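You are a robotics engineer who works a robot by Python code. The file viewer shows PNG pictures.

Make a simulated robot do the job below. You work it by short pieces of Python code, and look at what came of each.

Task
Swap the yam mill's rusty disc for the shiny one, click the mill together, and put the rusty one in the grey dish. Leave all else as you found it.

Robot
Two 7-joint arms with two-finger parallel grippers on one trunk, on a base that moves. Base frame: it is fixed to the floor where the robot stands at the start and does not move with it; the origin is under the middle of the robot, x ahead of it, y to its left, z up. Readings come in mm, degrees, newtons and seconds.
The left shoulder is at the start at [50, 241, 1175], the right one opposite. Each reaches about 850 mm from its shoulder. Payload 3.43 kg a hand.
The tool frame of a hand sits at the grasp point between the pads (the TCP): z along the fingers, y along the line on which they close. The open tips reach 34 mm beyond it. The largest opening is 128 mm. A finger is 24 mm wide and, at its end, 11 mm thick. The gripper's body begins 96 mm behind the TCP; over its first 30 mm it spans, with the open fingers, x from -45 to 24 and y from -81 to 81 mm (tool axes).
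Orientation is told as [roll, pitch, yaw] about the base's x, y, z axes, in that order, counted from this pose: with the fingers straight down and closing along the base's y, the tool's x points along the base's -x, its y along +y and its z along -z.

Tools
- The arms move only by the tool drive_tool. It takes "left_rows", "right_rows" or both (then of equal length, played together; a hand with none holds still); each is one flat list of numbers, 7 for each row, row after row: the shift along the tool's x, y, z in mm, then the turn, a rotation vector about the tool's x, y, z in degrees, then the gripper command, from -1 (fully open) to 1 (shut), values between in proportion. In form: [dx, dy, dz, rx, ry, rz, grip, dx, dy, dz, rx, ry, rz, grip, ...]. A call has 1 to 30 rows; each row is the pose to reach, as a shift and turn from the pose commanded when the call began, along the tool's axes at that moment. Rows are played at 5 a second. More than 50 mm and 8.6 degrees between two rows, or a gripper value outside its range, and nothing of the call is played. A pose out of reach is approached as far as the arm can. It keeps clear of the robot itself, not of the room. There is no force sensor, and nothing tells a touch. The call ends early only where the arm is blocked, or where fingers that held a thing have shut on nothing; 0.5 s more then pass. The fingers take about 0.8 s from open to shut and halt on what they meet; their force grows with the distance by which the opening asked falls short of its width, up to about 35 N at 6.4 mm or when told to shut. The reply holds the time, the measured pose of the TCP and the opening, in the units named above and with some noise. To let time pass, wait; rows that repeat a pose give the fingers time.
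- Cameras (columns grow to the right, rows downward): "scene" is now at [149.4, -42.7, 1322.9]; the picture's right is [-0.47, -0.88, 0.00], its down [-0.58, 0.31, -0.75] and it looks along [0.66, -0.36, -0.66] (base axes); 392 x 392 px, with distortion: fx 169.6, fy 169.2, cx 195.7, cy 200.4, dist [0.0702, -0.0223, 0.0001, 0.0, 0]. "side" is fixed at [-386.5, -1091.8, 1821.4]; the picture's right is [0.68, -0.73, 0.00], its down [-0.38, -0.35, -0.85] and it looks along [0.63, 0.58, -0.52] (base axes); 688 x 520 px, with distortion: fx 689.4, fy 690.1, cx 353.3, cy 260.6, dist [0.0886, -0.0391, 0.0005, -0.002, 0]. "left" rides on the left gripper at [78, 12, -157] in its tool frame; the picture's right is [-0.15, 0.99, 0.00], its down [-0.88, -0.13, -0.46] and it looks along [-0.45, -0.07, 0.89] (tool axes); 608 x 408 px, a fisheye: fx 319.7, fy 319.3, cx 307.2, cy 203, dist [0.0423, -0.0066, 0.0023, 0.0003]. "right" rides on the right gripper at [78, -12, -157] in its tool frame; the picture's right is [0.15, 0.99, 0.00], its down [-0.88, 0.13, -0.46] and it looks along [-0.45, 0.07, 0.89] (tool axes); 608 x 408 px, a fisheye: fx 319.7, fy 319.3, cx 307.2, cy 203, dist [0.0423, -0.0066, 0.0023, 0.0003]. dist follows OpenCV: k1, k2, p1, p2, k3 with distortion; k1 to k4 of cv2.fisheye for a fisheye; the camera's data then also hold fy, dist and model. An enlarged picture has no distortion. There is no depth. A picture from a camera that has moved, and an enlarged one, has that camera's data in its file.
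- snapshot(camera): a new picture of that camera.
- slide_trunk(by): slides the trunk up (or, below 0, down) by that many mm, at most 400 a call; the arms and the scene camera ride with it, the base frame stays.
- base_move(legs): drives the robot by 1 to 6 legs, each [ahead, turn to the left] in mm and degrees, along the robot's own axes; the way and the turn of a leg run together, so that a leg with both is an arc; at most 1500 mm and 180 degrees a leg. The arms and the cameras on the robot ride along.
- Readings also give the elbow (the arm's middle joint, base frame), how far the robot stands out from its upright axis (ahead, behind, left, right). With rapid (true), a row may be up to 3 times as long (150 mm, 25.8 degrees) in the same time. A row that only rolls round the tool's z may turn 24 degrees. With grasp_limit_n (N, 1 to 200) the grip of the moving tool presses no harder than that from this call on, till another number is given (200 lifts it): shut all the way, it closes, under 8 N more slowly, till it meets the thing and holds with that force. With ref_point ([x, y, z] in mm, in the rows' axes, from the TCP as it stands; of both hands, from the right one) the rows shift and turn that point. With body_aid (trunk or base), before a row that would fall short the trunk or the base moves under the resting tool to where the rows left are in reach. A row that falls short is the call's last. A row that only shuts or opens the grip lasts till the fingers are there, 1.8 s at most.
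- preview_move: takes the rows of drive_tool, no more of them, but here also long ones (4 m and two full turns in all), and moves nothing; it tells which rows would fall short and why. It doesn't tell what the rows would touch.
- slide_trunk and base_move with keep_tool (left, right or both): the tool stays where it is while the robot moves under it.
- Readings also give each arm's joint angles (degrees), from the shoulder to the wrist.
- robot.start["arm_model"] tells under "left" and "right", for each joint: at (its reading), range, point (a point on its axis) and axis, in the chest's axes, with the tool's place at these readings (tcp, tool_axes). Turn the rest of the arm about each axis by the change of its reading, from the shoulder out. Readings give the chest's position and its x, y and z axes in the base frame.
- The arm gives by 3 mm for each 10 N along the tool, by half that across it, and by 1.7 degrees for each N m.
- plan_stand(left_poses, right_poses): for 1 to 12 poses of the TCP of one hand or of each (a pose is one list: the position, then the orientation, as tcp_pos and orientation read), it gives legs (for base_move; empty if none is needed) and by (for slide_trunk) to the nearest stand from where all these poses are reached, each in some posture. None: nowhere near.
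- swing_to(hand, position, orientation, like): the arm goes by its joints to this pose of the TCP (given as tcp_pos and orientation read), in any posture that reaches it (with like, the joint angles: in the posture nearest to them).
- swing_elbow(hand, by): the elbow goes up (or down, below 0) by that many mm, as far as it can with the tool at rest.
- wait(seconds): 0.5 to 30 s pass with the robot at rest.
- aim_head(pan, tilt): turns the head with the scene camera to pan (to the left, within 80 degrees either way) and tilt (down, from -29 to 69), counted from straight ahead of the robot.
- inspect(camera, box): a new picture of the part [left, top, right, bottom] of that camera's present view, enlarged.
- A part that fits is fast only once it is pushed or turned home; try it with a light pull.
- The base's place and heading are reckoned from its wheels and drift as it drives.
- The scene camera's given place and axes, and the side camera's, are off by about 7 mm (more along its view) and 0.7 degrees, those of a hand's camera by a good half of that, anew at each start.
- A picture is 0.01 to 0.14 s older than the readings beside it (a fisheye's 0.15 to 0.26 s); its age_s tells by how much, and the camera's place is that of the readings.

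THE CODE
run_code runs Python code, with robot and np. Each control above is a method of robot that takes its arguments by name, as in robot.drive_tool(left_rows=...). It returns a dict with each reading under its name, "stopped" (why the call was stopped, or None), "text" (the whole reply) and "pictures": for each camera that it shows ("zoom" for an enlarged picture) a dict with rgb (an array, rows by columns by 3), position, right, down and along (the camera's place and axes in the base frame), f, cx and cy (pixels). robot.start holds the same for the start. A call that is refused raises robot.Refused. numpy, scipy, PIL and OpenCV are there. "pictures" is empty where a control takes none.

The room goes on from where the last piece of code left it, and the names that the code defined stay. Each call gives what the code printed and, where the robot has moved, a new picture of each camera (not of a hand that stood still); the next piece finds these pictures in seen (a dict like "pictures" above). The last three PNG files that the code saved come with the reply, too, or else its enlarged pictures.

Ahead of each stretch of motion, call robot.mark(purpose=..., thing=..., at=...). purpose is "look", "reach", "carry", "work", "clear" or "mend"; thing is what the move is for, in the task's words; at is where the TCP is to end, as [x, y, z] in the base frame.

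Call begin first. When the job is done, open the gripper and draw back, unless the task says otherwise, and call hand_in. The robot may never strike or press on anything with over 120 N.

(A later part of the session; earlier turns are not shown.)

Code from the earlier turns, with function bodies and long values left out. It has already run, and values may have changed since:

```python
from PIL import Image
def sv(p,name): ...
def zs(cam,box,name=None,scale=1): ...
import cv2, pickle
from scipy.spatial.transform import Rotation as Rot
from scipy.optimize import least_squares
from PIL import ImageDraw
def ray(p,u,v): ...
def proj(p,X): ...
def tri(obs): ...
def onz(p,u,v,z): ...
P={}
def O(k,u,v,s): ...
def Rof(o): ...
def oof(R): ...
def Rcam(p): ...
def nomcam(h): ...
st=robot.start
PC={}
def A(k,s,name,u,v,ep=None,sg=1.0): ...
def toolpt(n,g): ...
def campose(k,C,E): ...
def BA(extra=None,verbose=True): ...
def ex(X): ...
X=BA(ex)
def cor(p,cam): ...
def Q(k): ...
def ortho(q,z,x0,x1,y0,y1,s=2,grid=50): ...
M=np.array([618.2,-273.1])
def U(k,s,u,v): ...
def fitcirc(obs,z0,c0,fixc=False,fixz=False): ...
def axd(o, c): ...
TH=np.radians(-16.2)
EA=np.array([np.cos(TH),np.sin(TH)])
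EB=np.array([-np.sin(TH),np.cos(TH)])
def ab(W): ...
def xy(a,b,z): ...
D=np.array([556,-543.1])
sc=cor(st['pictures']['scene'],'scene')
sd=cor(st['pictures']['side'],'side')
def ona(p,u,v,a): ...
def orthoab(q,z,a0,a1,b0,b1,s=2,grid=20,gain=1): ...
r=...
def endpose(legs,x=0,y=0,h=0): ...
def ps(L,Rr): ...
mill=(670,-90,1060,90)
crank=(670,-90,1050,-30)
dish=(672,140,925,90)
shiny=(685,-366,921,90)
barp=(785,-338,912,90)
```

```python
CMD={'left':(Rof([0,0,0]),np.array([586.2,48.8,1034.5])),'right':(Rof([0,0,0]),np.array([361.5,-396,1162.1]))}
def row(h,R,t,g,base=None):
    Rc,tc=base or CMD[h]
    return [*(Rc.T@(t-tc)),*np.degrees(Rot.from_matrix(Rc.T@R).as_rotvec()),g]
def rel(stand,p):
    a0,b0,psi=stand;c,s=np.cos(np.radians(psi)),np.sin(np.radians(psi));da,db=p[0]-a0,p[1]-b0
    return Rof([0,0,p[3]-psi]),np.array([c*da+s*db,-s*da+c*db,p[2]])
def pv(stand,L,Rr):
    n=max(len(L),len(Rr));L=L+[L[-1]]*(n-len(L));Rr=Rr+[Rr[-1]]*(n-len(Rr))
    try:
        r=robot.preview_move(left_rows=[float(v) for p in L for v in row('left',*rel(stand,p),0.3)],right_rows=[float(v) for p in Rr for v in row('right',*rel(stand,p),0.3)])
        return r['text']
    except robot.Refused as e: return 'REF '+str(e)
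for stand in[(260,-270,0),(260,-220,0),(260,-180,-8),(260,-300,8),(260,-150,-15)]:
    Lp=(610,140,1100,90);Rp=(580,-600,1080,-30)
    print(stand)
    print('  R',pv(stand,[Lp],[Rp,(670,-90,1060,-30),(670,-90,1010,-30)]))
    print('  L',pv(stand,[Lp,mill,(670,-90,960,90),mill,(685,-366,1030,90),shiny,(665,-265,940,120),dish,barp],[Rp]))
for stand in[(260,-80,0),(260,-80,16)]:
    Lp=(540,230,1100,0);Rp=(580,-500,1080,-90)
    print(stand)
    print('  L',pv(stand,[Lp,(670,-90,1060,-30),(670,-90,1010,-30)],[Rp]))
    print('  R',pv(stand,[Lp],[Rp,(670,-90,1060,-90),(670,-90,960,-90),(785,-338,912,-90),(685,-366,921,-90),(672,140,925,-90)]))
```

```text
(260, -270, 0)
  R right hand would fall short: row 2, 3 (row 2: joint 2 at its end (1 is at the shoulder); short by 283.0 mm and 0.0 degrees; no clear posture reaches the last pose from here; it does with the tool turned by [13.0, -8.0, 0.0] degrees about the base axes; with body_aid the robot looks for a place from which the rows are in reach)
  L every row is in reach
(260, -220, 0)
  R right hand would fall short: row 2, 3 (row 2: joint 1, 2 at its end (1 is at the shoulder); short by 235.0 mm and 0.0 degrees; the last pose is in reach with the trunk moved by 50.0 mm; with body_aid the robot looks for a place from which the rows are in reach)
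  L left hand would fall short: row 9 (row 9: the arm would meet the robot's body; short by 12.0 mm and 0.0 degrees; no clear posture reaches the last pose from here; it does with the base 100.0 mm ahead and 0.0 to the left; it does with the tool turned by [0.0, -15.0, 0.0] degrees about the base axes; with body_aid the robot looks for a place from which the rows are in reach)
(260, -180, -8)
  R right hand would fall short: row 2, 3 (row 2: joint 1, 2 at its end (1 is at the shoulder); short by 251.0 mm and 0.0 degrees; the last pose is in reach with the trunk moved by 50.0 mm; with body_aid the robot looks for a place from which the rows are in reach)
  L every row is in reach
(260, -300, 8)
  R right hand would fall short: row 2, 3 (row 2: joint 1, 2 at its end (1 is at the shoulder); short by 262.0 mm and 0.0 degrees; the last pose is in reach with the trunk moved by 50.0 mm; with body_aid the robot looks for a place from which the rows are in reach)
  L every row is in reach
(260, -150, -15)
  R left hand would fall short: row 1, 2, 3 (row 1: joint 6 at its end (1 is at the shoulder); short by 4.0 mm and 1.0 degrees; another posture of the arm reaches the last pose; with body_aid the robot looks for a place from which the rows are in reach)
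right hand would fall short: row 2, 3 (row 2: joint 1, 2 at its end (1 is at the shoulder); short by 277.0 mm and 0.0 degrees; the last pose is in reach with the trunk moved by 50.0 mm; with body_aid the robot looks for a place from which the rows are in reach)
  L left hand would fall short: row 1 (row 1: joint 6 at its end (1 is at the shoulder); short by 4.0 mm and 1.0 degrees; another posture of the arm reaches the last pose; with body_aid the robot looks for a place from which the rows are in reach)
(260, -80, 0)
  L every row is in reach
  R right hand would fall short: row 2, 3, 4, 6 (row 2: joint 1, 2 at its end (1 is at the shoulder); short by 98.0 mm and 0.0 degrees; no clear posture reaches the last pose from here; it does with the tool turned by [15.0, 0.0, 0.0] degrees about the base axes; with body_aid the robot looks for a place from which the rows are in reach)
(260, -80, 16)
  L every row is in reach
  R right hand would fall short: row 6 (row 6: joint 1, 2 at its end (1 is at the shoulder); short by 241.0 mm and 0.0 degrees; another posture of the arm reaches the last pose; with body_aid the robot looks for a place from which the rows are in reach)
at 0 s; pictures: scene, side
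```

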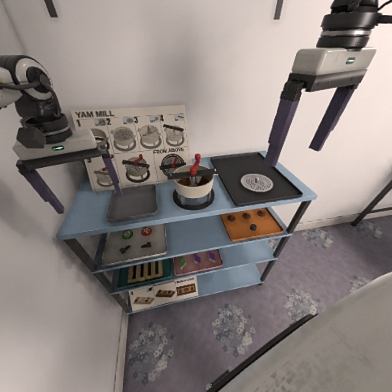

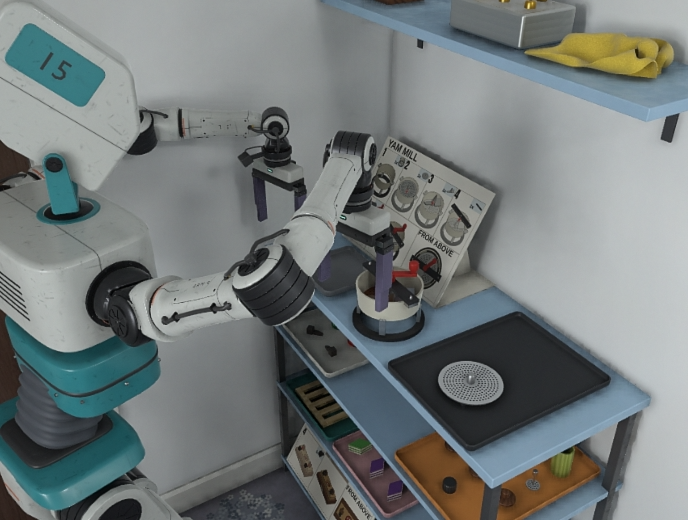

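```python
AM=st['arm_model']
def fk(h,q):
    m=AM[h];R=np.eye(3);t=np.zeros(3);pts=[]
    for i in range(7):
        p=np.array(m['point'][i]);pts.append(R@p+t)
        a=np.array(m['axis'][i]);Ri=Rot.from_rotvec(a/np.linalg.norm(a)*np.radians(q[i]-m['at'][i])).as_matrix()
        t=t+R@(p-Ri@p);R=R@Ri
    return R@np.array(m['tool_axes']).T,R@np.array(m['tcp'])+t,pts
import re
def short(s): return re.sub(r'; with body_aid.*|\(1 is at the shoulder\)','',s)
for stand in[(260,-270,0),(260,-240,0),(260,-220,0),(260,-200,0),(230,-220,0),(260,-280,8)]:
    for Lp in[(620,200,1100,20)]:
        Rp=(580,-600,1080,-30)
        print(stand,Lp)
        print('  R',short(pv(stand,[Lp],[Rp,(670,-90,1010,-30)])))
        print('  R',short(pv(stand,[Lp],[Rp,(670,-90,1050,-30)])))
for stand in[(260,-160,16),(260,-130,16),(260,-200,25),(230,-110,16)]:
    print(stand,short(pv(stand,[(620,200,1100,40)],[(580,-500,1080,-90),(670,-90,1060,-90),(670,-90,960,-90),(785,-338,912,-90),(685,-366,921,-90)])))
```

```text
(260, -270, 0) (620, 200, 1100, 20)
  R right hand would fall short: row 2 (row 2: joint 1, 2 at its end ; short by 285.0 mm and 0.0 degrees; no clear posture reaches the last pose from here; it does with the tool turned by [13.0, -8.0, 0.0] degrees about the base axes
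  R right hand would fall short: row 2 (row 2: joint 1, 2 at its end ; short by 286.0 mm and 0.0 degrees; no clear posture reaches the last pose from here; it does with the tool turned by [29.0, 8.0, 0.0] degrees about the base axes
(260, -240, 0) (620, 200, 1100, 20)
  R right hand would fall short: row 2 (row 2: joint 1, 2 at its end ; short by 256.0 mm and 0.0 degrees; the last pose is in reach with the trunk moved by 50.0 mm
  R right hand would fall short: row 2 (row 2: joint 1, 2 at its end ; short by 255.0 mm and 0.0 degrees; no clear posture reaches the last pose from here; it does with the tool turned by [13.0, -8.0, 0.0] degrees about the base axes
(260, -220, 0) (620, 200, 1100, 20)
  R right hand would fall short: row 2 (row 2: joint 1, 2 at its end ; short by 236.0 mm and 0.0 degrees; the last pose is in reach with the trunk moved by 50.0 mm
  R right hand would fall short: row 2 (row 2: joint 1, 2 at its end ; short by 234.0 mm and 0.0 degrees; no clear posture reaches the last pose from here; it does with the base 100.0 mm ahead and 0.0 to the left; it does with the tool turned by [14.0, 4.0, 0.0] degrees about the base axes
(260, -200, 0) (620, 200, 1100, 20)
  R right hand would fall short: row 2 (row 2: joint 1, 2 at its end ; short by 215.0 mm and 0.0 degrees; another posture of the arm reaches the last pose
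  R right hand would fall short: row 2 (row 2: joint 1, 2 at its end ; short by 215.0 mm and 0.0 degrees; the last pose is in reach with the trunk moved by 50.0 mm
(230, -220, 0) (620, 200, 1100, 20)
  R right hand would fall short: row 2 (row 2: joint 1, 2 at its end ; short by 246.0 mm and 0.0 degrees; the last pose is in reach with the trunk moved by 50.0 mm
  R right hand would fall short: row 2 (row 2: joint 1, 2 at its end ; short by 245.0 mm and 0.0 degrees; no clear posture reaches the last pose from here; it does with the base 100.0 mm ahead and 0.0 to the left; it does with the tool turned by [13.0, -8.0, 0.0] degrees about the base axes
(260, -280, 8) (620, 200, 1100, 20)
  R right hand would fall short: row 2 (row 2: joint 1, 2 at its end ; short by 245.0 mm and 0.0 degrees; the last pose is in reach with the trunk moved by 50.0 mm
  R right hand would fall short: row 2 (row 2: joint 1, 2 at its end ; short by 244.0 mm and 0.0 degrees; no clear posture reaches the last pose from here; it does with the base 100.0 mm ahead and 0.0 to the left; it does with the tool turned by [15.0, 2.0, 0.0] degrees about the base axes
(260, -160, 16) right hand would fall short: row 2, 3, 4 (row 2: joint 1, 2 at its end ; short by 70.0 mm and 0.0 degrees; another posture of the arm reaches the last pose
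(260, -130, 16) right hand would fall short: row 2, 3, 4 (row 2: joint 1, 2 at its end ; short by 39.0 mm and 0.0 degrees; another posture of the arm reaches the last pose
(260, -200, 25) right hand would fall short: row 2, 3, 4 (row 2: joint 1, 2 at its end ; short by 42.0 mm and 0.0 degrees; another posture of the arm reaches the last pose
(230, -110, 16) right hand would fall short: row 2, 3 (row 2: joint 1, 2 at its end ; short by 20.0 mm and 0.0 degrees; another posture of the arm reaches the last pose
at 0 s; pictures: scene, side
```

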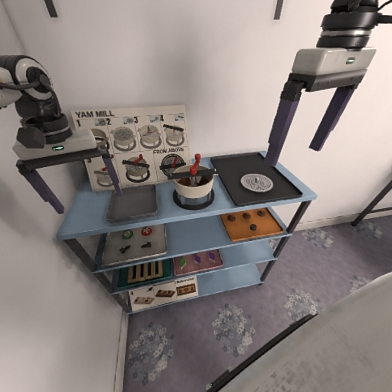

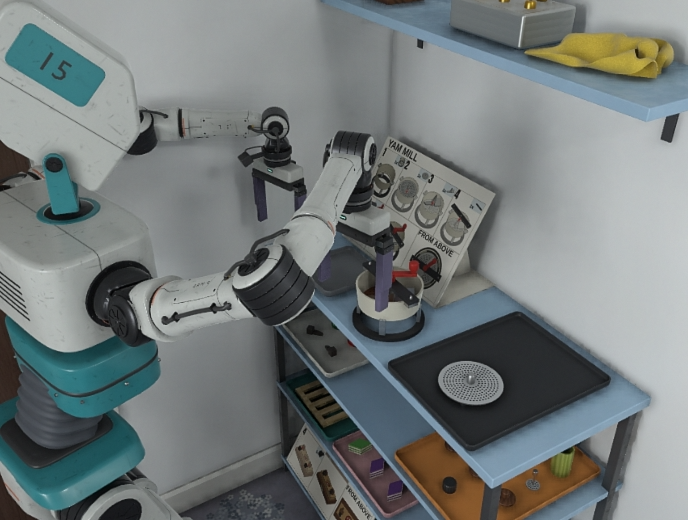

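```python
Image.fromarray(st['pictures']['right']['rgb'][0:110,330:608]).resize((1112,440),Image.LANCZOS).save('a.png')
p=zs('side',[0,150,260,520],'b.png',1.3)
q=Q('rBase')
def U2(q,s,u,v): return (q,(u+.5)/s-.5,(v+.5)/s-.5)
for n,uv,z in[('wheelR rear',(135,265),100),('wheelR front',(100,435),100),('ankle',(190,480),200),('ankleL',(385,520),200),('knee',(240,405),500),('frame',(335,572),0),('frame2',(345,548),0)]:
    W=onz(*U2(q,1.5,*uv),z);print(n,W,ab(W))
```

```text
wheelR rear [-134.73 -191.96  100.  ] [ -75.83 -221.93  100.  ]
wheelR front [  78.69 -189.9   100.  ] [ 128.54 -160.41  100.  ]
ankle [130.96 -52.93 200.  ] [140.52 -14.29 200.  ]
ankleL [136.81 276.36 200.  ] [ 54.27 303.56 200.  ]
knee [  95.49 -116.27  500.  ] [124.14 -85.02 500.  ]
frame [209.92 342.89   0.  ] [105.92 387.84   0.  ]
frame2 [167.25 343.96   0.  ] [ 64.65 376.96   0.  ]
at 0 s; pictures: a.png, b.png
```

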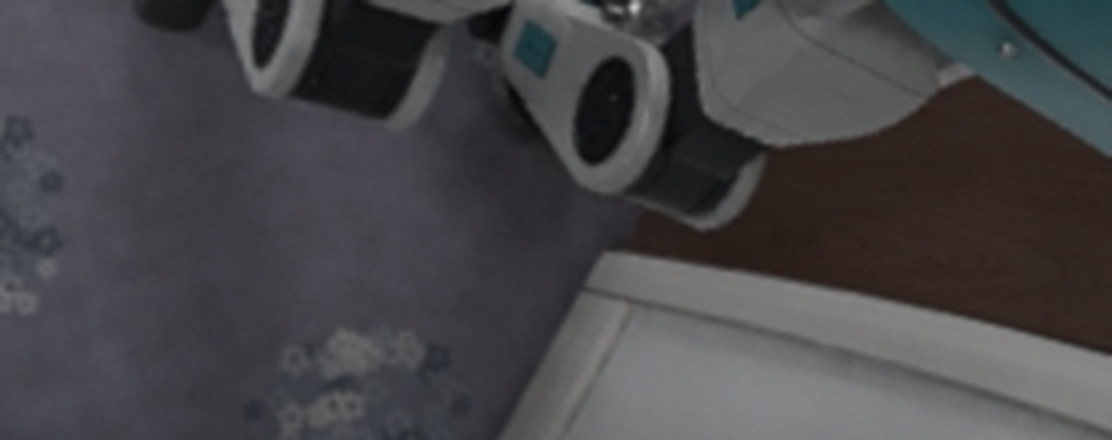

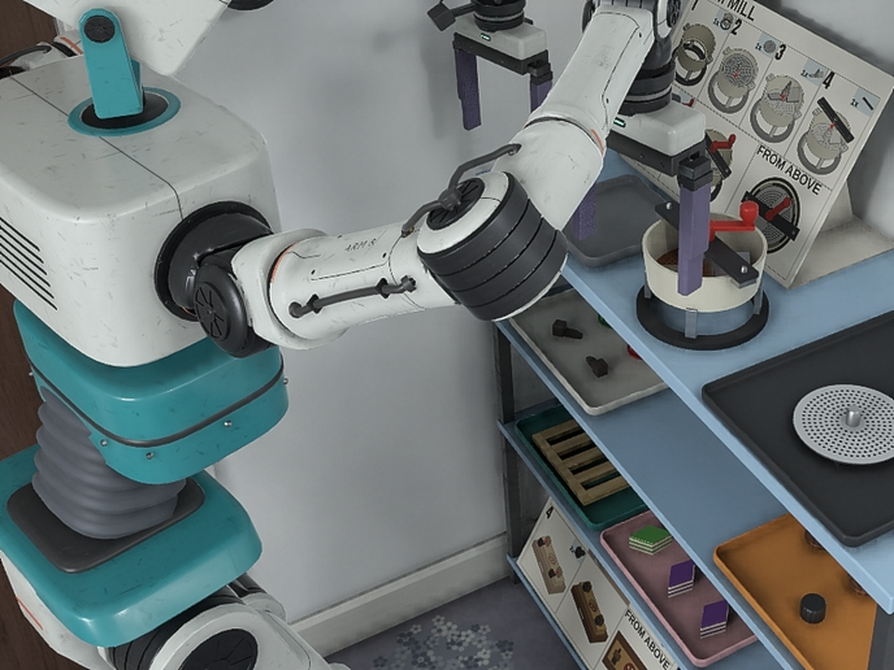

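```python
stand=(235,-175,6)
Lp=(650,140,1100,36)
print('L',short(pv(stand,[Lp,(670,-90,1060,36),(670,-90,960,36),(670,-90,1060,36),(672,140,1060,36),(672,140,920,36)],[(685,-366,1060,-90)])))
for p in[(670,-90,1060,-30),(670,-90,1090,-30),(670,-90,960,-90),(670,-90,1060,-90),(620,-230,1130,-30)]: print('R',p,short(pv(stand,[Lp],[p])))
def ik(h,R,t,q0,elz=None,w=0.05):
    lo,hi=np.array(AM[h]['range']).T
    def res(q):
        Rq,tq,pts=fk(h,q);r=[*(tq-t),*(5*np.degrees(Rot.from_matrix(Rq@R.T).as_rotvec())),*(w*(q-q0))]
        if elz is not None:r.append(.3*(pts[3][2]-elz))
        return r
    s=least_squares(res,np.clip(q0,lo+.1,hi-.1),bounds=(lo,hi));return s.x,np.abs(s.fun[:6]).max()
CH=np.array([0,0,1175.6])
qR=np.array(st['right_joint angles'])
for p in[(620,-230,1130,-30),(650,-130,1110,-30)]:
  for ez in(100,150):
    R,t=rel(stand,p);q,e=ik('right',R,t-CH,np.array([110,20,-100,80,-60,90,-120.]),ez)
    print(p,q,e,fk('right',q)[2][3])
    print(np.array([fk('right',qR+(q-qR)*s)[1]+CH for s in np.linspace(0,1,6)]).round().tolist())
```

```text
L every row is in reach
R (670, -90, 1060, -30) right hand would fall short: row 1 (row 1: joint 1, 2 at its end ; short by 166.0 mm and 13.0 degrees; another posture of the arm reaches the last pose
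R (670, -90, 1090, -30) right hand would fall short: row 1 (row 1: joint 1, 2 at its end ; short by 169.0 mm and 14.0 degrees; another posture of the arm reaches the last pose
R (670, -90, 960, -90) right hand would fall short: row 1 (row 1: joint 1, 2 at its end ; short by 174.0 mm and 34.0 degrees; another posture of the arm reaches the last pose
R (670, -90, 1060, -90) right hand would fall short: row 1 (row 1: joint 1, 2 at its end ; short by 167.0 mm and 35.0 degrees; another posture of the arm reaches the last pose
R (620, -230, 1130, -30) right hand would fall short: row 1 (row 1: joint 2 at its end ; short by 19.0 mm and 2.0 degrees; another posture of the arm reaches the last pose
(620, -230, 1130, -30) [110.12  28.99 -77.89 104.32 -66.67 105.92 -63.47] 0.041108941254208275 [ 312.03 -374.37  100.44]
[[362.0, -396.0, 1163.0], [343.0, -427.0, 1123.0], [364.0, -374.0, 1084.0], [393.0, -268.0, 1086.0], [393.0, -160.0, 1112.0], [377.0, -95.0, 1130.0]]
(620, -230, 1130, -30) [122.83  29.86 -93.16 104.32 -59.1   95.73 -68.76] 0.0370972475701592 [ 284.83 -378.25  150.17]
[[362.0, -396.0, 1163.0], [346.0, -422.0, 1123.0], [373.0, -357.0, 1091.0], [398.0, -242.0, 1100.0], [389.0, -137.0, 1123.0], [377.0, -95.0, 1130.0]]
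(650, -130, 1110, -30) [108.5   11.   -81.87  86.38 -72.18 102.31 -65.39] 0.03029666362857597 [ 341.24 -280.95  100.4 ]
[[362.0, -396.0, 1163.0], [356.0, -436.0, 1110.0], [398.0, -369.0, 1059.0], [442.0, -230.0, 1062.0], [439.0, -86.0, 1094.0], [417.0, 1.0, 1110.0]]
(650, -130, 1110, -30) [119.58  11.2  -95.99  86.38 -61.09  92.02 -69.86] 0.02733180854954753 [ 318.84 -281.96  150.14]
[[362.0, -396.0, 1163.0], [360.0, -428.0, 1111.0], [406.0, -347.0, 1069.0], [443.0, -197.0, 1083.0], [429.0, -59.0, 1109.0], [417.0, 1.0, 1110.0]]
at 0 s; pictures: scene, side
```

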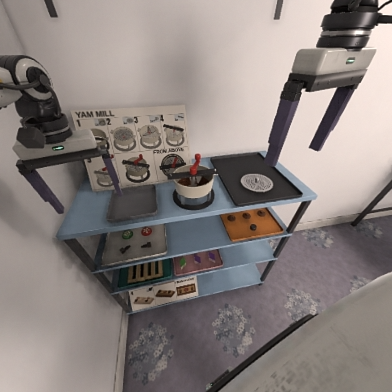

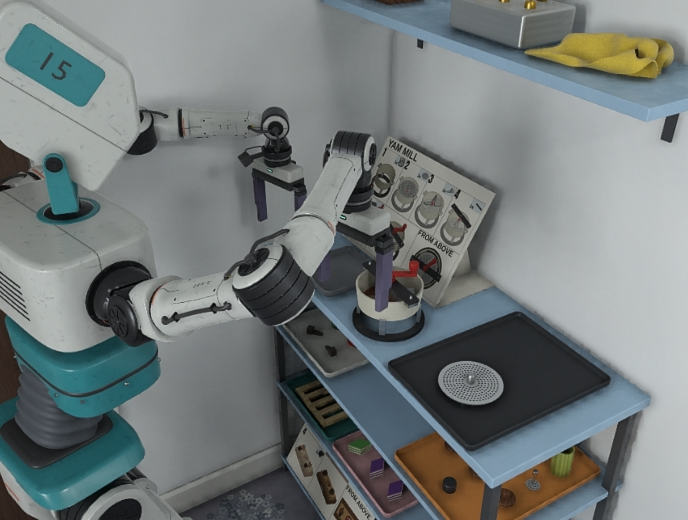

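```python
print('foot',tri([U('s0d',2.5,428,639),U('r0d',1.5,661,303)]))
P['sT']=zs('scene',[200,150,265,215]);PC['sT']='scene'
ims=[orthoab(Q(k),880,550,630,-270,-190,6,10,1.8) for k in('sT','dT','rT')]
def cat(ims,name):
    W=sum(i.width for i in ims);im=Image.new('RGB',(W,max(i.height for i in ims)));x=0
    for i in ims: im.paste(i,(x,0));x+=i.width
    im.save(name)
cat(ims,'a.png')
for k in('sT','dT','rT'):print(k,ab(Q(k)['position']))
def crop(p,box,s,gain=1):
    a=np.clip(p['rgb'][box[1]:box[3],box[0]:box[2]]*float(gain),0,255).astype(np.uint8)
    return Image.fromarray(a).resize((int(a.shape[1]*s),int(a.shape[0]*s)),Image.LANCZOS)
cat([crop(P['s0d'],[150,225,200,275],10,3),crop(P['d0d'],[262,365,312,415],10,3),crop(P['r0d'],[410,180,460,230],10,3)],'b.png')
```

```text
foot (array([ 518.33, -492.25,  873.9 ]), [0.3, 0.3])
sT [ 153.31    4.04 1315.15]
dT [  -66.47 -1152.92  1820.94]
rT [ 382.96 -312.83 1318.61]
at 0 s; pictures: a.png, b.png
```

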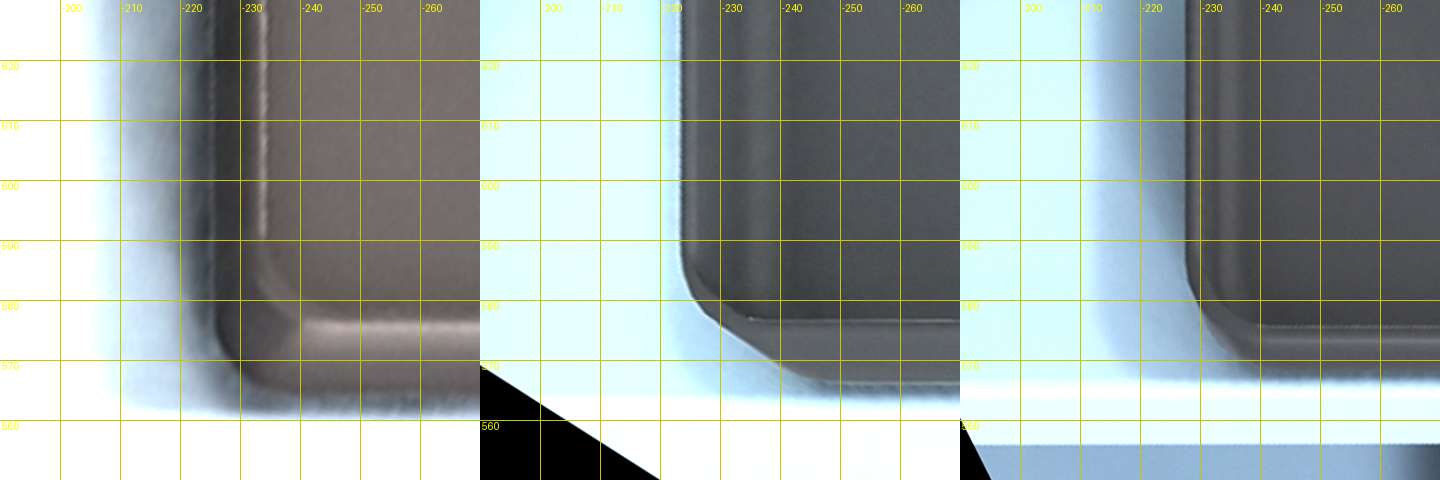

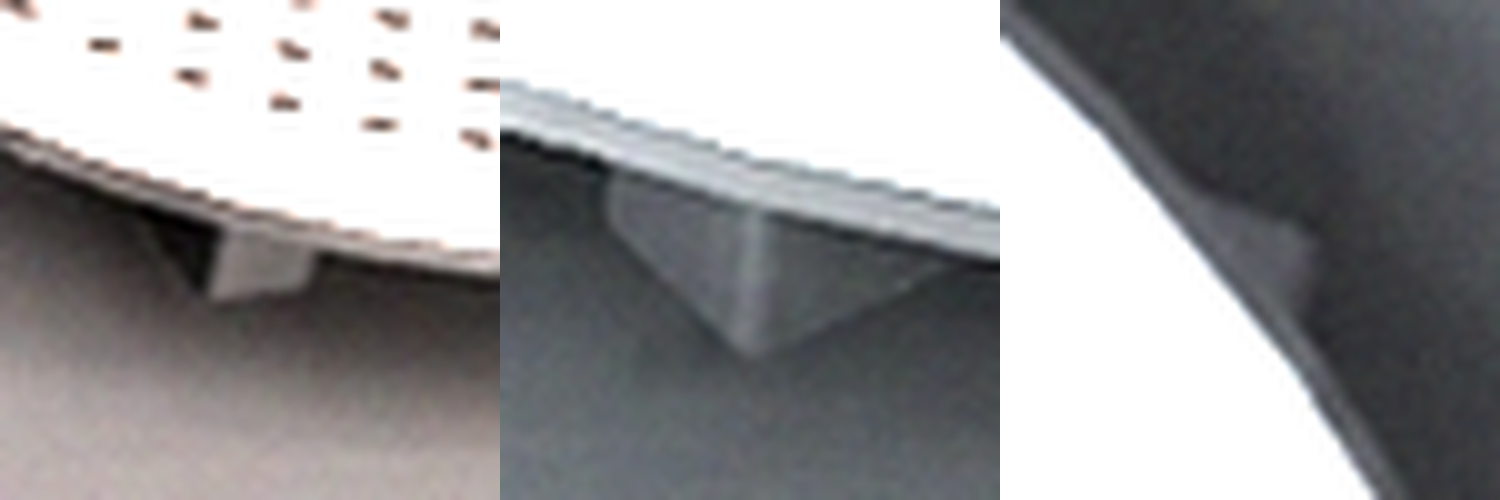

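```python
P['sC']=zs('scene',[270,160,335,225]);PC['sC']='scene'
P['dC']=zs('side',[435,420,550,505]);PC['dC']='side'
P['rC']=zs('right',[85,85,165,165]);PC['rC']='R0'
cat([orthoab(Q(k),872,545,605,-580,-490,5.5,10,1.0) for k in('sC','dC','rC')],'a.png')
P['sD']=zs('scene',[100,170,165,235]);PC['sD']='scene'
cat([orthoab(Q(k),872,570,790,30,250,2.3,20,1.3) for k in('sD','dGR','lD')],'b.png')
print(ab(Q('lD')['position']))
```

```text
[ 476.82  193.65 1181.32]
at 0 s; pictures: a.png, b.png
```

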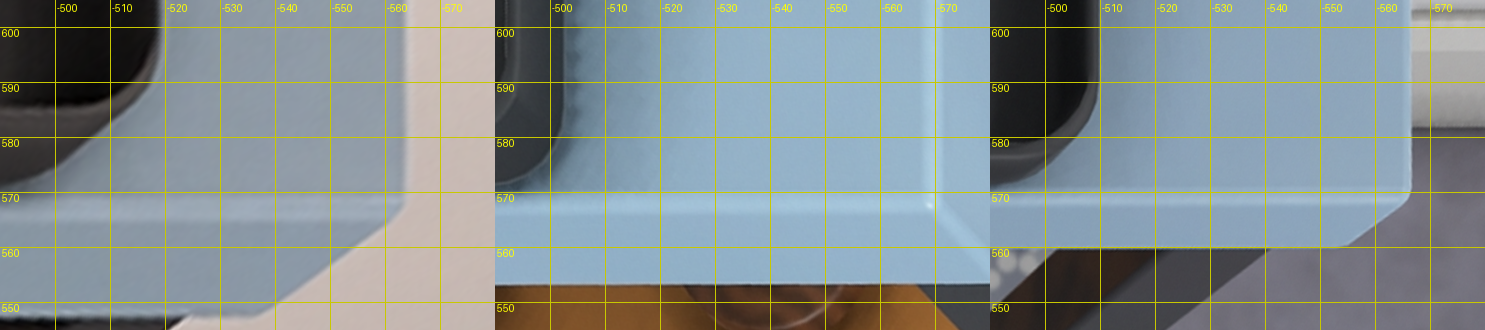

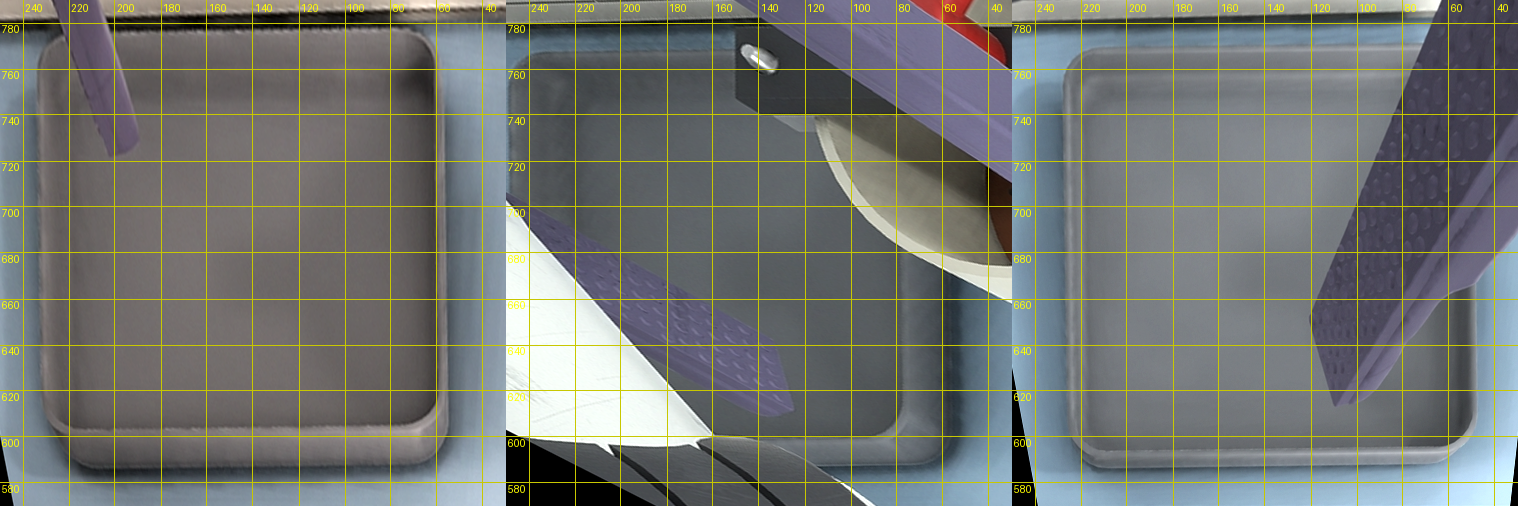

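```python
from scipy.spatial.transform import Slerp
GR={'left':-1.,'right':-1.}
def gw(w): return float(np.clip(1-2*w/128,-1,1))
LAST={}
def show(r,hs=('left','right')):
    LAST.update(r)
    print('stopped',r['stopped'],'clock',r.get('clock'),'base',r.get('robot x, y, heading'),'chest',r.get('chest position'))
    for h in hs:
        if h+'_tcp_pos' in r:
            t=np.array(r[h+'_tcp_pos']);print(' ',h,t,'err',t-CMD[h][1],'ori',r[h+'_orientation'],'w',r[h+'_width'],'q',r.get(h+'_joint angles'),'elbow ab',ab(np.array(r[h+'_elbow'])))
def plan(h,wps,v=42,blend=30,acc=14,vend=None):
    # wps: list of (R,t); returns list of (R,t) one per row, on a rounded path with smooth speed
    Rs=[CMD[h][0]]+[w[0] for w in wps];T=[CMD[h][1]]+[np.array(w[1],float) for w in wps]
    V=[np.r_[t,np.degrees(Rot.from_matrix(R@Rs[0].T).as_rotvec())] for R,t in zip(Rs,T)]
    pts=[V[0]]
    for i in range(1,len(V)-1):
        bl=blend[i-1] if np.ndim(blend) else blend
        a,b=V[i-1]-V[i],V[i+1]-V[i];fa=min(.5 if i>1 else .9,bl/max(np.linalg.norm(a[:3]),1e-6));fb=min(.5 if i<len(V)-2 else .9,bl/max(np.linalg.norm(b[:3]),1e-6))
        for s in np.linspace(0,1,12): pts.append(V[i]+(1-s)**2*fa*a+s*s*fb*b)
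    pts.append(V[-1]);pts=np.array(pts);d=np.diff(pts,axis=0)
    ds=np.maximum(np.linalg.norm(d[:,:3],axis=1),np.linalg.norm(d[:,3:],axis=1)*42/8.2);S=np.r_[0,np.cumsum(ds+1e-9)];L=S[-1]
    n=1
    while True:
        k=np.arange(n);st_=np.minimum(v,np.minimum(acc*(k+.6),(vend or acc)*(n-k-.4)))
        if st_.sum()>=L:break
        n+=1
    ss=np.cumsum(st_)/st_.sum()*L
    out=np.stack([np.interp(ss,S,pts[:,j]) for j in range(6)],1)
    return [(Rot.from_rotvec(np.radians(o[3:])).as_matrix()@Rs[0],o[:3]) for o in out]
def play(rows,preview=False,**kw):
    # rows: {hand:[(R,t,g)]}
    n=max(len(v) for v in rows.values());rows={h:v+[v[-1]]*(n-len(v)) for h,v in rows.items()}
    assert n<=30,n
    a={h+'_rows':[float(x) for R,t,g in v for x in row(h,R,t,g)] for h,v in rows.items()}
    pr_=robot.preview_move(**a)['text']
    if preview or 'every row' not in pr_:
        print(n,'rows',pr_)
        if not preview: raise RuntimeError('short')
        return
    r=robot.drive_tool(**a,**kw)
    for h,v in rows.items(): CMD[h]=(v[-1][0],np.array(v[-1][1]));GR[h]=v[-1][2]
    show(r,list(rows))
    if r['stopped']: print(r['text']);raise RuntimeError('stopped')
    return r
def go(h,wps,g=None,preview=False,pre=0,**kw):
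    g=GR[h] if g is None else g
    return play({h:[(*CMD[h],g)]*pre+[(R,t,g) for R,t in plan(h,wps,**kw)]},preview)
def sync(r):
    for h in('left','right'): CMD[h]=(Rof(r[h+'_orientation']),np.array(r[h+'_tcp_pos']))
def mark(purpose,thing,at): robot.mark(purpose=purpose,thing=thing,at=[round(float(x),1) for x in at])
tgt=xy(235,-175,0)
s=least_squares(lambda x:np.array(endpose([[0,x[0]],[x[1],0],[100,-10.2-x[0]]])[:2])-tgt[:2],[-58,200]);T1,L2=s.x;print(T1,L2)
mark('reach',"the yam mill's crank",[*M,1015])
r=robot.base_move(legs=[[0,float(T1)]]);sync(r);show(r);print(r['text'])
```

```text
-61.02024346135334 202.65146601566082
stopped None clock 3.4 base [-1.7, -0.7, -60.3] chest [0.1, -1.3, 1175.6]
  left [ 332.7 -487.1 1035.2] err [0. 0. 0.] ori [0.0, 0.0, -60.3] w 128.3 q [109.6, 0.9, -114.2, 45.6, -59.6, 87.8, -140.1] elbow ab [ 405.54  -73.27 1272.  ]
  right [-167.  -510.3 1161.7] err [0. 0. 0.] ori [0.0, 0.0, -60.4] w 128.0 q [-9.0, 118.5, 30.6, 102.4, -57.4, 101.5, -154.2] elbow ab [-290.37 -426.76 1325.8 ]
clock: 3.4
left_tcp_pos: [332.7, -487.1, 1035.2]
left_orientation: [0.0, 0.0, -60.3]
left_width: 128.3
left_joint angles: [109.6, 0.9, -114.2, 45.6, -59.6, 87.8, -140.1]
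left_elbow: [369.0, -183.5, 1272.0]
right_tcp_pos: [-167.0, -510.3, 1161.7]
right_orientation: [0.0, 0.0, -60.4]
right_width: 128.0
right_joint angles: [-9.0, 118.5, 30.6, 102.4, -57.4, 101.5, -154.2]
right_elbow: [-397.9, -328.8, 1325.8]
trunk travel left (down, up): [-347.0, 54.0]
robot x, y, heading: [-1.7, -0.7, -60.3]
stands out: [635.0, 280.0, 302.0, 580.0]
chest position: [0.1, -1.3, 1175.6]
chest axes: [[0.4945, -0.8692, 0.0], [0.8692, 0.4945, 0.0], [0.0, 0.0, 1.0]]
head pan, tilt: [-28.3, 41.4]
at 3 s; pictures: scene, right, left, side
```

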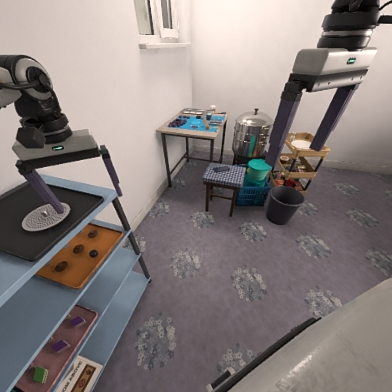

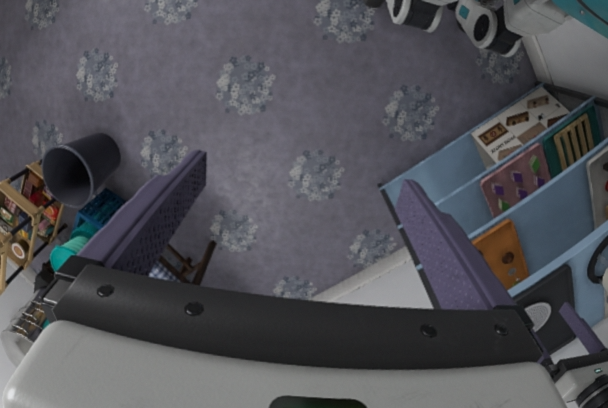

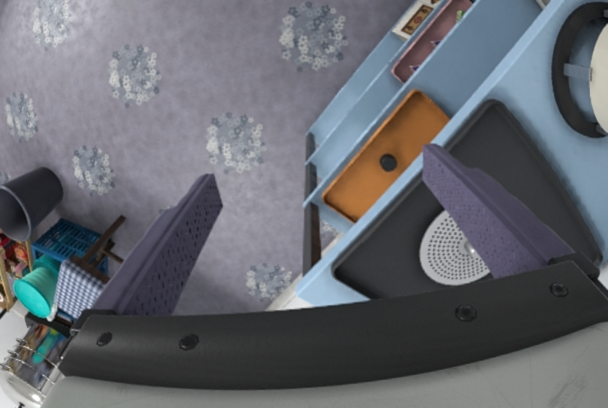

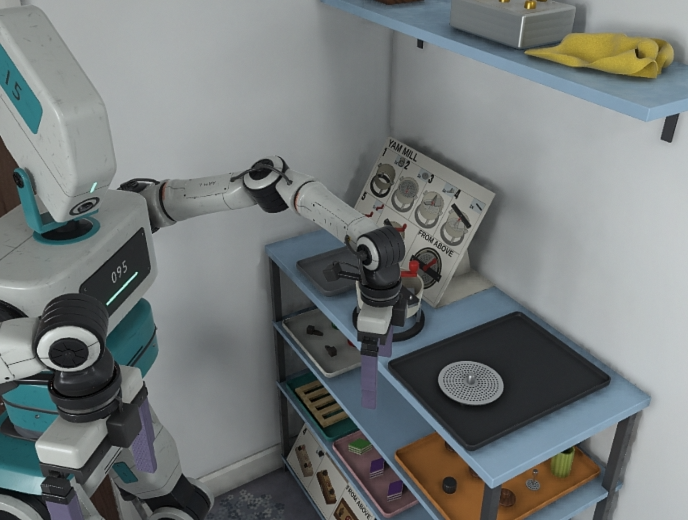

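```python
Rz=lambda d:Rot.from_euler('z',d,degrees=True).as_matrix()
R,t=rel(stand,(650,135,1095,36));hd=-60.35
tl=Rz(hd)@t+np.array([-.5,-1,0])
mark('reach','the rusty disc (left hand made ready, clear of the mill)',tl)
r=go('left',[(Rz(hd)@R,tl)],g=gw(40))
e=Rz(-hd)@np.array(r['left_elbow']);print('elbow robot frame',e,'-> final ab',Rz(6)@e+[235,-175,0])
```

```text
stopped None clock 5.9 base [-1.7, -0.7, -60.3] chest [0.1, -1.3, 1175.5]
  left [ 449.8 -255.3 1094.7] err [-0.14  1.49 -0.3 ] ori [-0.3, 0.0, -30.3] w 40.6 q [135.3, 47.6, -122.1, 99.6, -61.0, 89.2, -106.5] elbow ab [ 472.75  178.58 1325.2 ]
elbow robot frame [ 214.82  457.42 1325.2 ] -> final ab [ 400.82  302.37 1325.2 ]
at 6 s; pictures: scene, left, side
```

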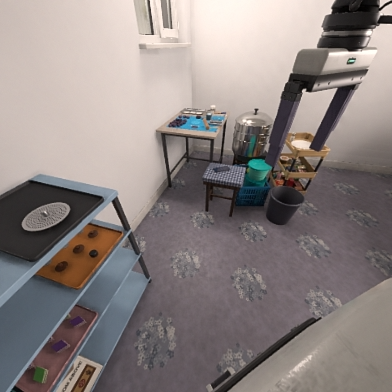

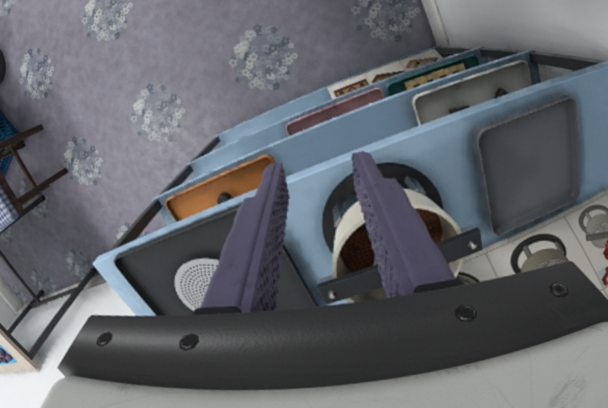

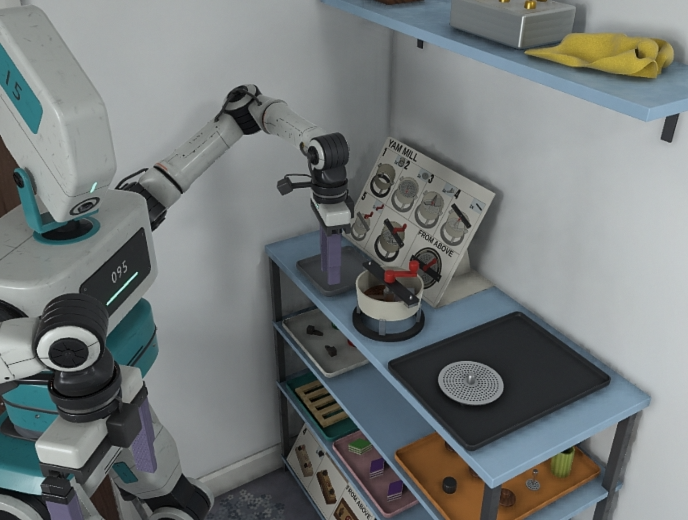

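```python
legs=[[242,0],[70,49.5]]
x,y,h=endpose(legs,0,-1,-60.35);print(ab(np.array([x,y,0])),h+16.2, 'elbow',ab(Rz(h)@e+[x,y,0]))
mark('reach',"the yam mill's crank",[*M,1015])
r=robot.base_move(legs=legs);sync(r);show(r);print(r['text'])
```

```text
[ 237.91 -192.06    0.  ] 5.349999999999998 elbow [ 409.14  283.4  1325.2 ]
stopped None clock 10.2 base [176.3, -252.0, -11.6] chest [177.4, -252.7, 1174.8]
  left [ 662.4  -80.3 1094.8] err [0. 0. 0.] ori [-0.2, 0.0, 18.8] w 40.6 q [135.2, 47.5, -122.0, 99.6, -61.0, 89.2, -106.4] elbow ab [ 413.09  279.97 1324.9 ]
  right [ 452.8 -712.  1163.3] err [0. 0. 0.] ori [0.0, -0.1, -11.4] w 128.0 q [-9.0, 118.6, 30.7, 102.3, -57.4, 101.4, -154.2] elbow ab [ 372.21 -691.52 1328.  ]
clock: 10.2
left_tcp_pos: [662.4, -80.3, 1094.8]
left_orientation: [-0.2, 0.0, 18.8]
left_width: 40.6
left_joint angles: [135.2, 47.5, -122.0, 99.6, -61.0, 89.2, -106.4]
left_elbow: [474.8, 153.6, 1324.9]
right_tcp_pos: [452.8, -712.0, 1163.3]
right_orientation: [0.0, -0.1, -11.4]
right_width: 128.0
right_joint angles: [-9.0, 118.6, 30.7, 102.3, -57.4, 101.4, -154.2]
right_elbow: [164.5, -767.9, 1328.0]
trunk travel left (down, up): [-347.0, 54.0]
robot x, y, heading: [176.3, -252.0, -11.6]
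stands out: [498.0, 280.0, 531.0, 580.0]
chest position: [177.4, -252.7, 1174.8]
chest axes: [[0.9803, -0.1976, -0.0002], [0.1976, 0.9803, -0.0001], [0.0002, 0.0, 1.0]]
head pan, tilt: [-28.3, 41.5]
at 10 s; pictures: scene, right, left, side
```

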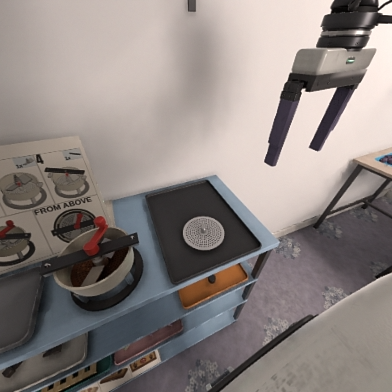

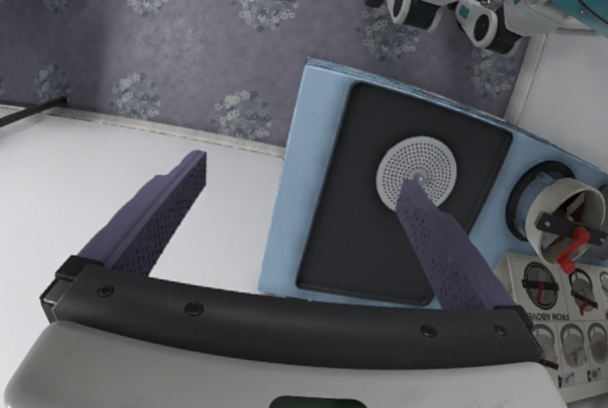

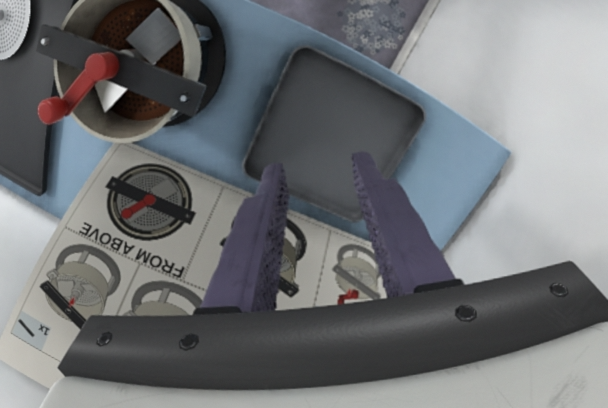

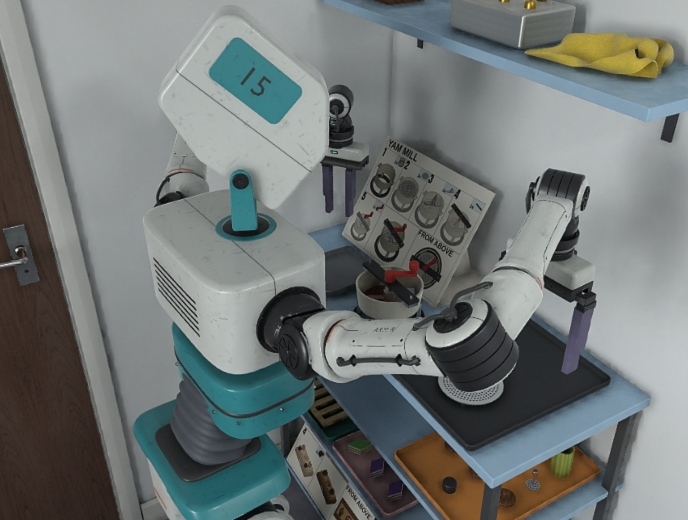

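```python
SZ={'scene':(392,392),'side':(688,520),'left':(608,408),'right':(608,408)}
def look(cam,W,mm,out=900,up=None):
    # enlarged picture about world point W, mm wide, re-centred as a pinhole view of out x out px
    W=np.array(W,float);p=cor(robot.snapshot(camera=cam)['pictures'][cam],cam)
    a=W-p['position'];dist=np.linalg.norm(a);a/=dist
    r_=np.cross(p['down'],a);r_/=np.linalg.norm(r_);d_=np.cross(a,r_)
    uv=proj(p,[W+mm/2*(i*r_+j*d_) for i,j in[(1,0),(-1,0),(0,1),(0,-1)]]);w,h=SZ[cam]
    box=[max(0,uv[:,0].min()),max(0,uv[:,1].min()),min(w,uv[:,0].max()),min(h,uv[:,1].max())]
    z=robot.inspect(camera=cam,box=[int(round(b)) for b in box])['pictures']['zoom'];z=cor(z,cam)
    if up is not None: r_=np.cross(a,up);r_/=np.linalg.norm(r_);d_=np.cross(a,r_)
    f=out*dist/mm;c=(out-1)/2
    H=np.array([[z['f'],0,z['cx']],[0,z['f'],z['cy']],[0,0,1]])@Rcam(z).T@np.stack([r_,d_,a],1)@np.linalg.inv(np.array([[f,0,c],[0,f,c],[0,0,1]]))
    rgb=cv2.warpPerspective(z['rgb'],H,(out,out),flags=cv2.INTER_CUBIC|cv2.WARP_INVERSE_MAP)
    return dict(rgb=rgb,position=z['position'],right=r_,down=d_,along=a,f=f,cx=c,cy=c,cam=cam,raw=z)
UP=np.array([0,0,1.])
V={}
V['s1']=look('scene',[*M,970],210,1000,UP);V['l1']=look('left',[*M,975],210,1000,UP);V['r1']=look('right',[*M,975],210,1000,UP)
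sv(V['s1'],'a.png');sv(V['l1'],'b.png');sv(V['r1'],'c.png')
for k in V: print(k,proj(V[k],[X['pinL'],X['pinR'],X['hub'],X['knob']]).round().tolist())
```

```text
s1 [[154.0, 338.0], [882.0, 585.0], [500.0, 404.0], [711.0, 209.0]]
l1 [[307.0, 824.0], [647.0, 210.0], [501.0, 432.0], [348.0, 185.0]]
r1 [[416.0, 273.0], [603.0, 705.0], [499.0, 403.0], [752.0, 335.0]]
at 10 s; pictures: a.png, b.png, c.png
```

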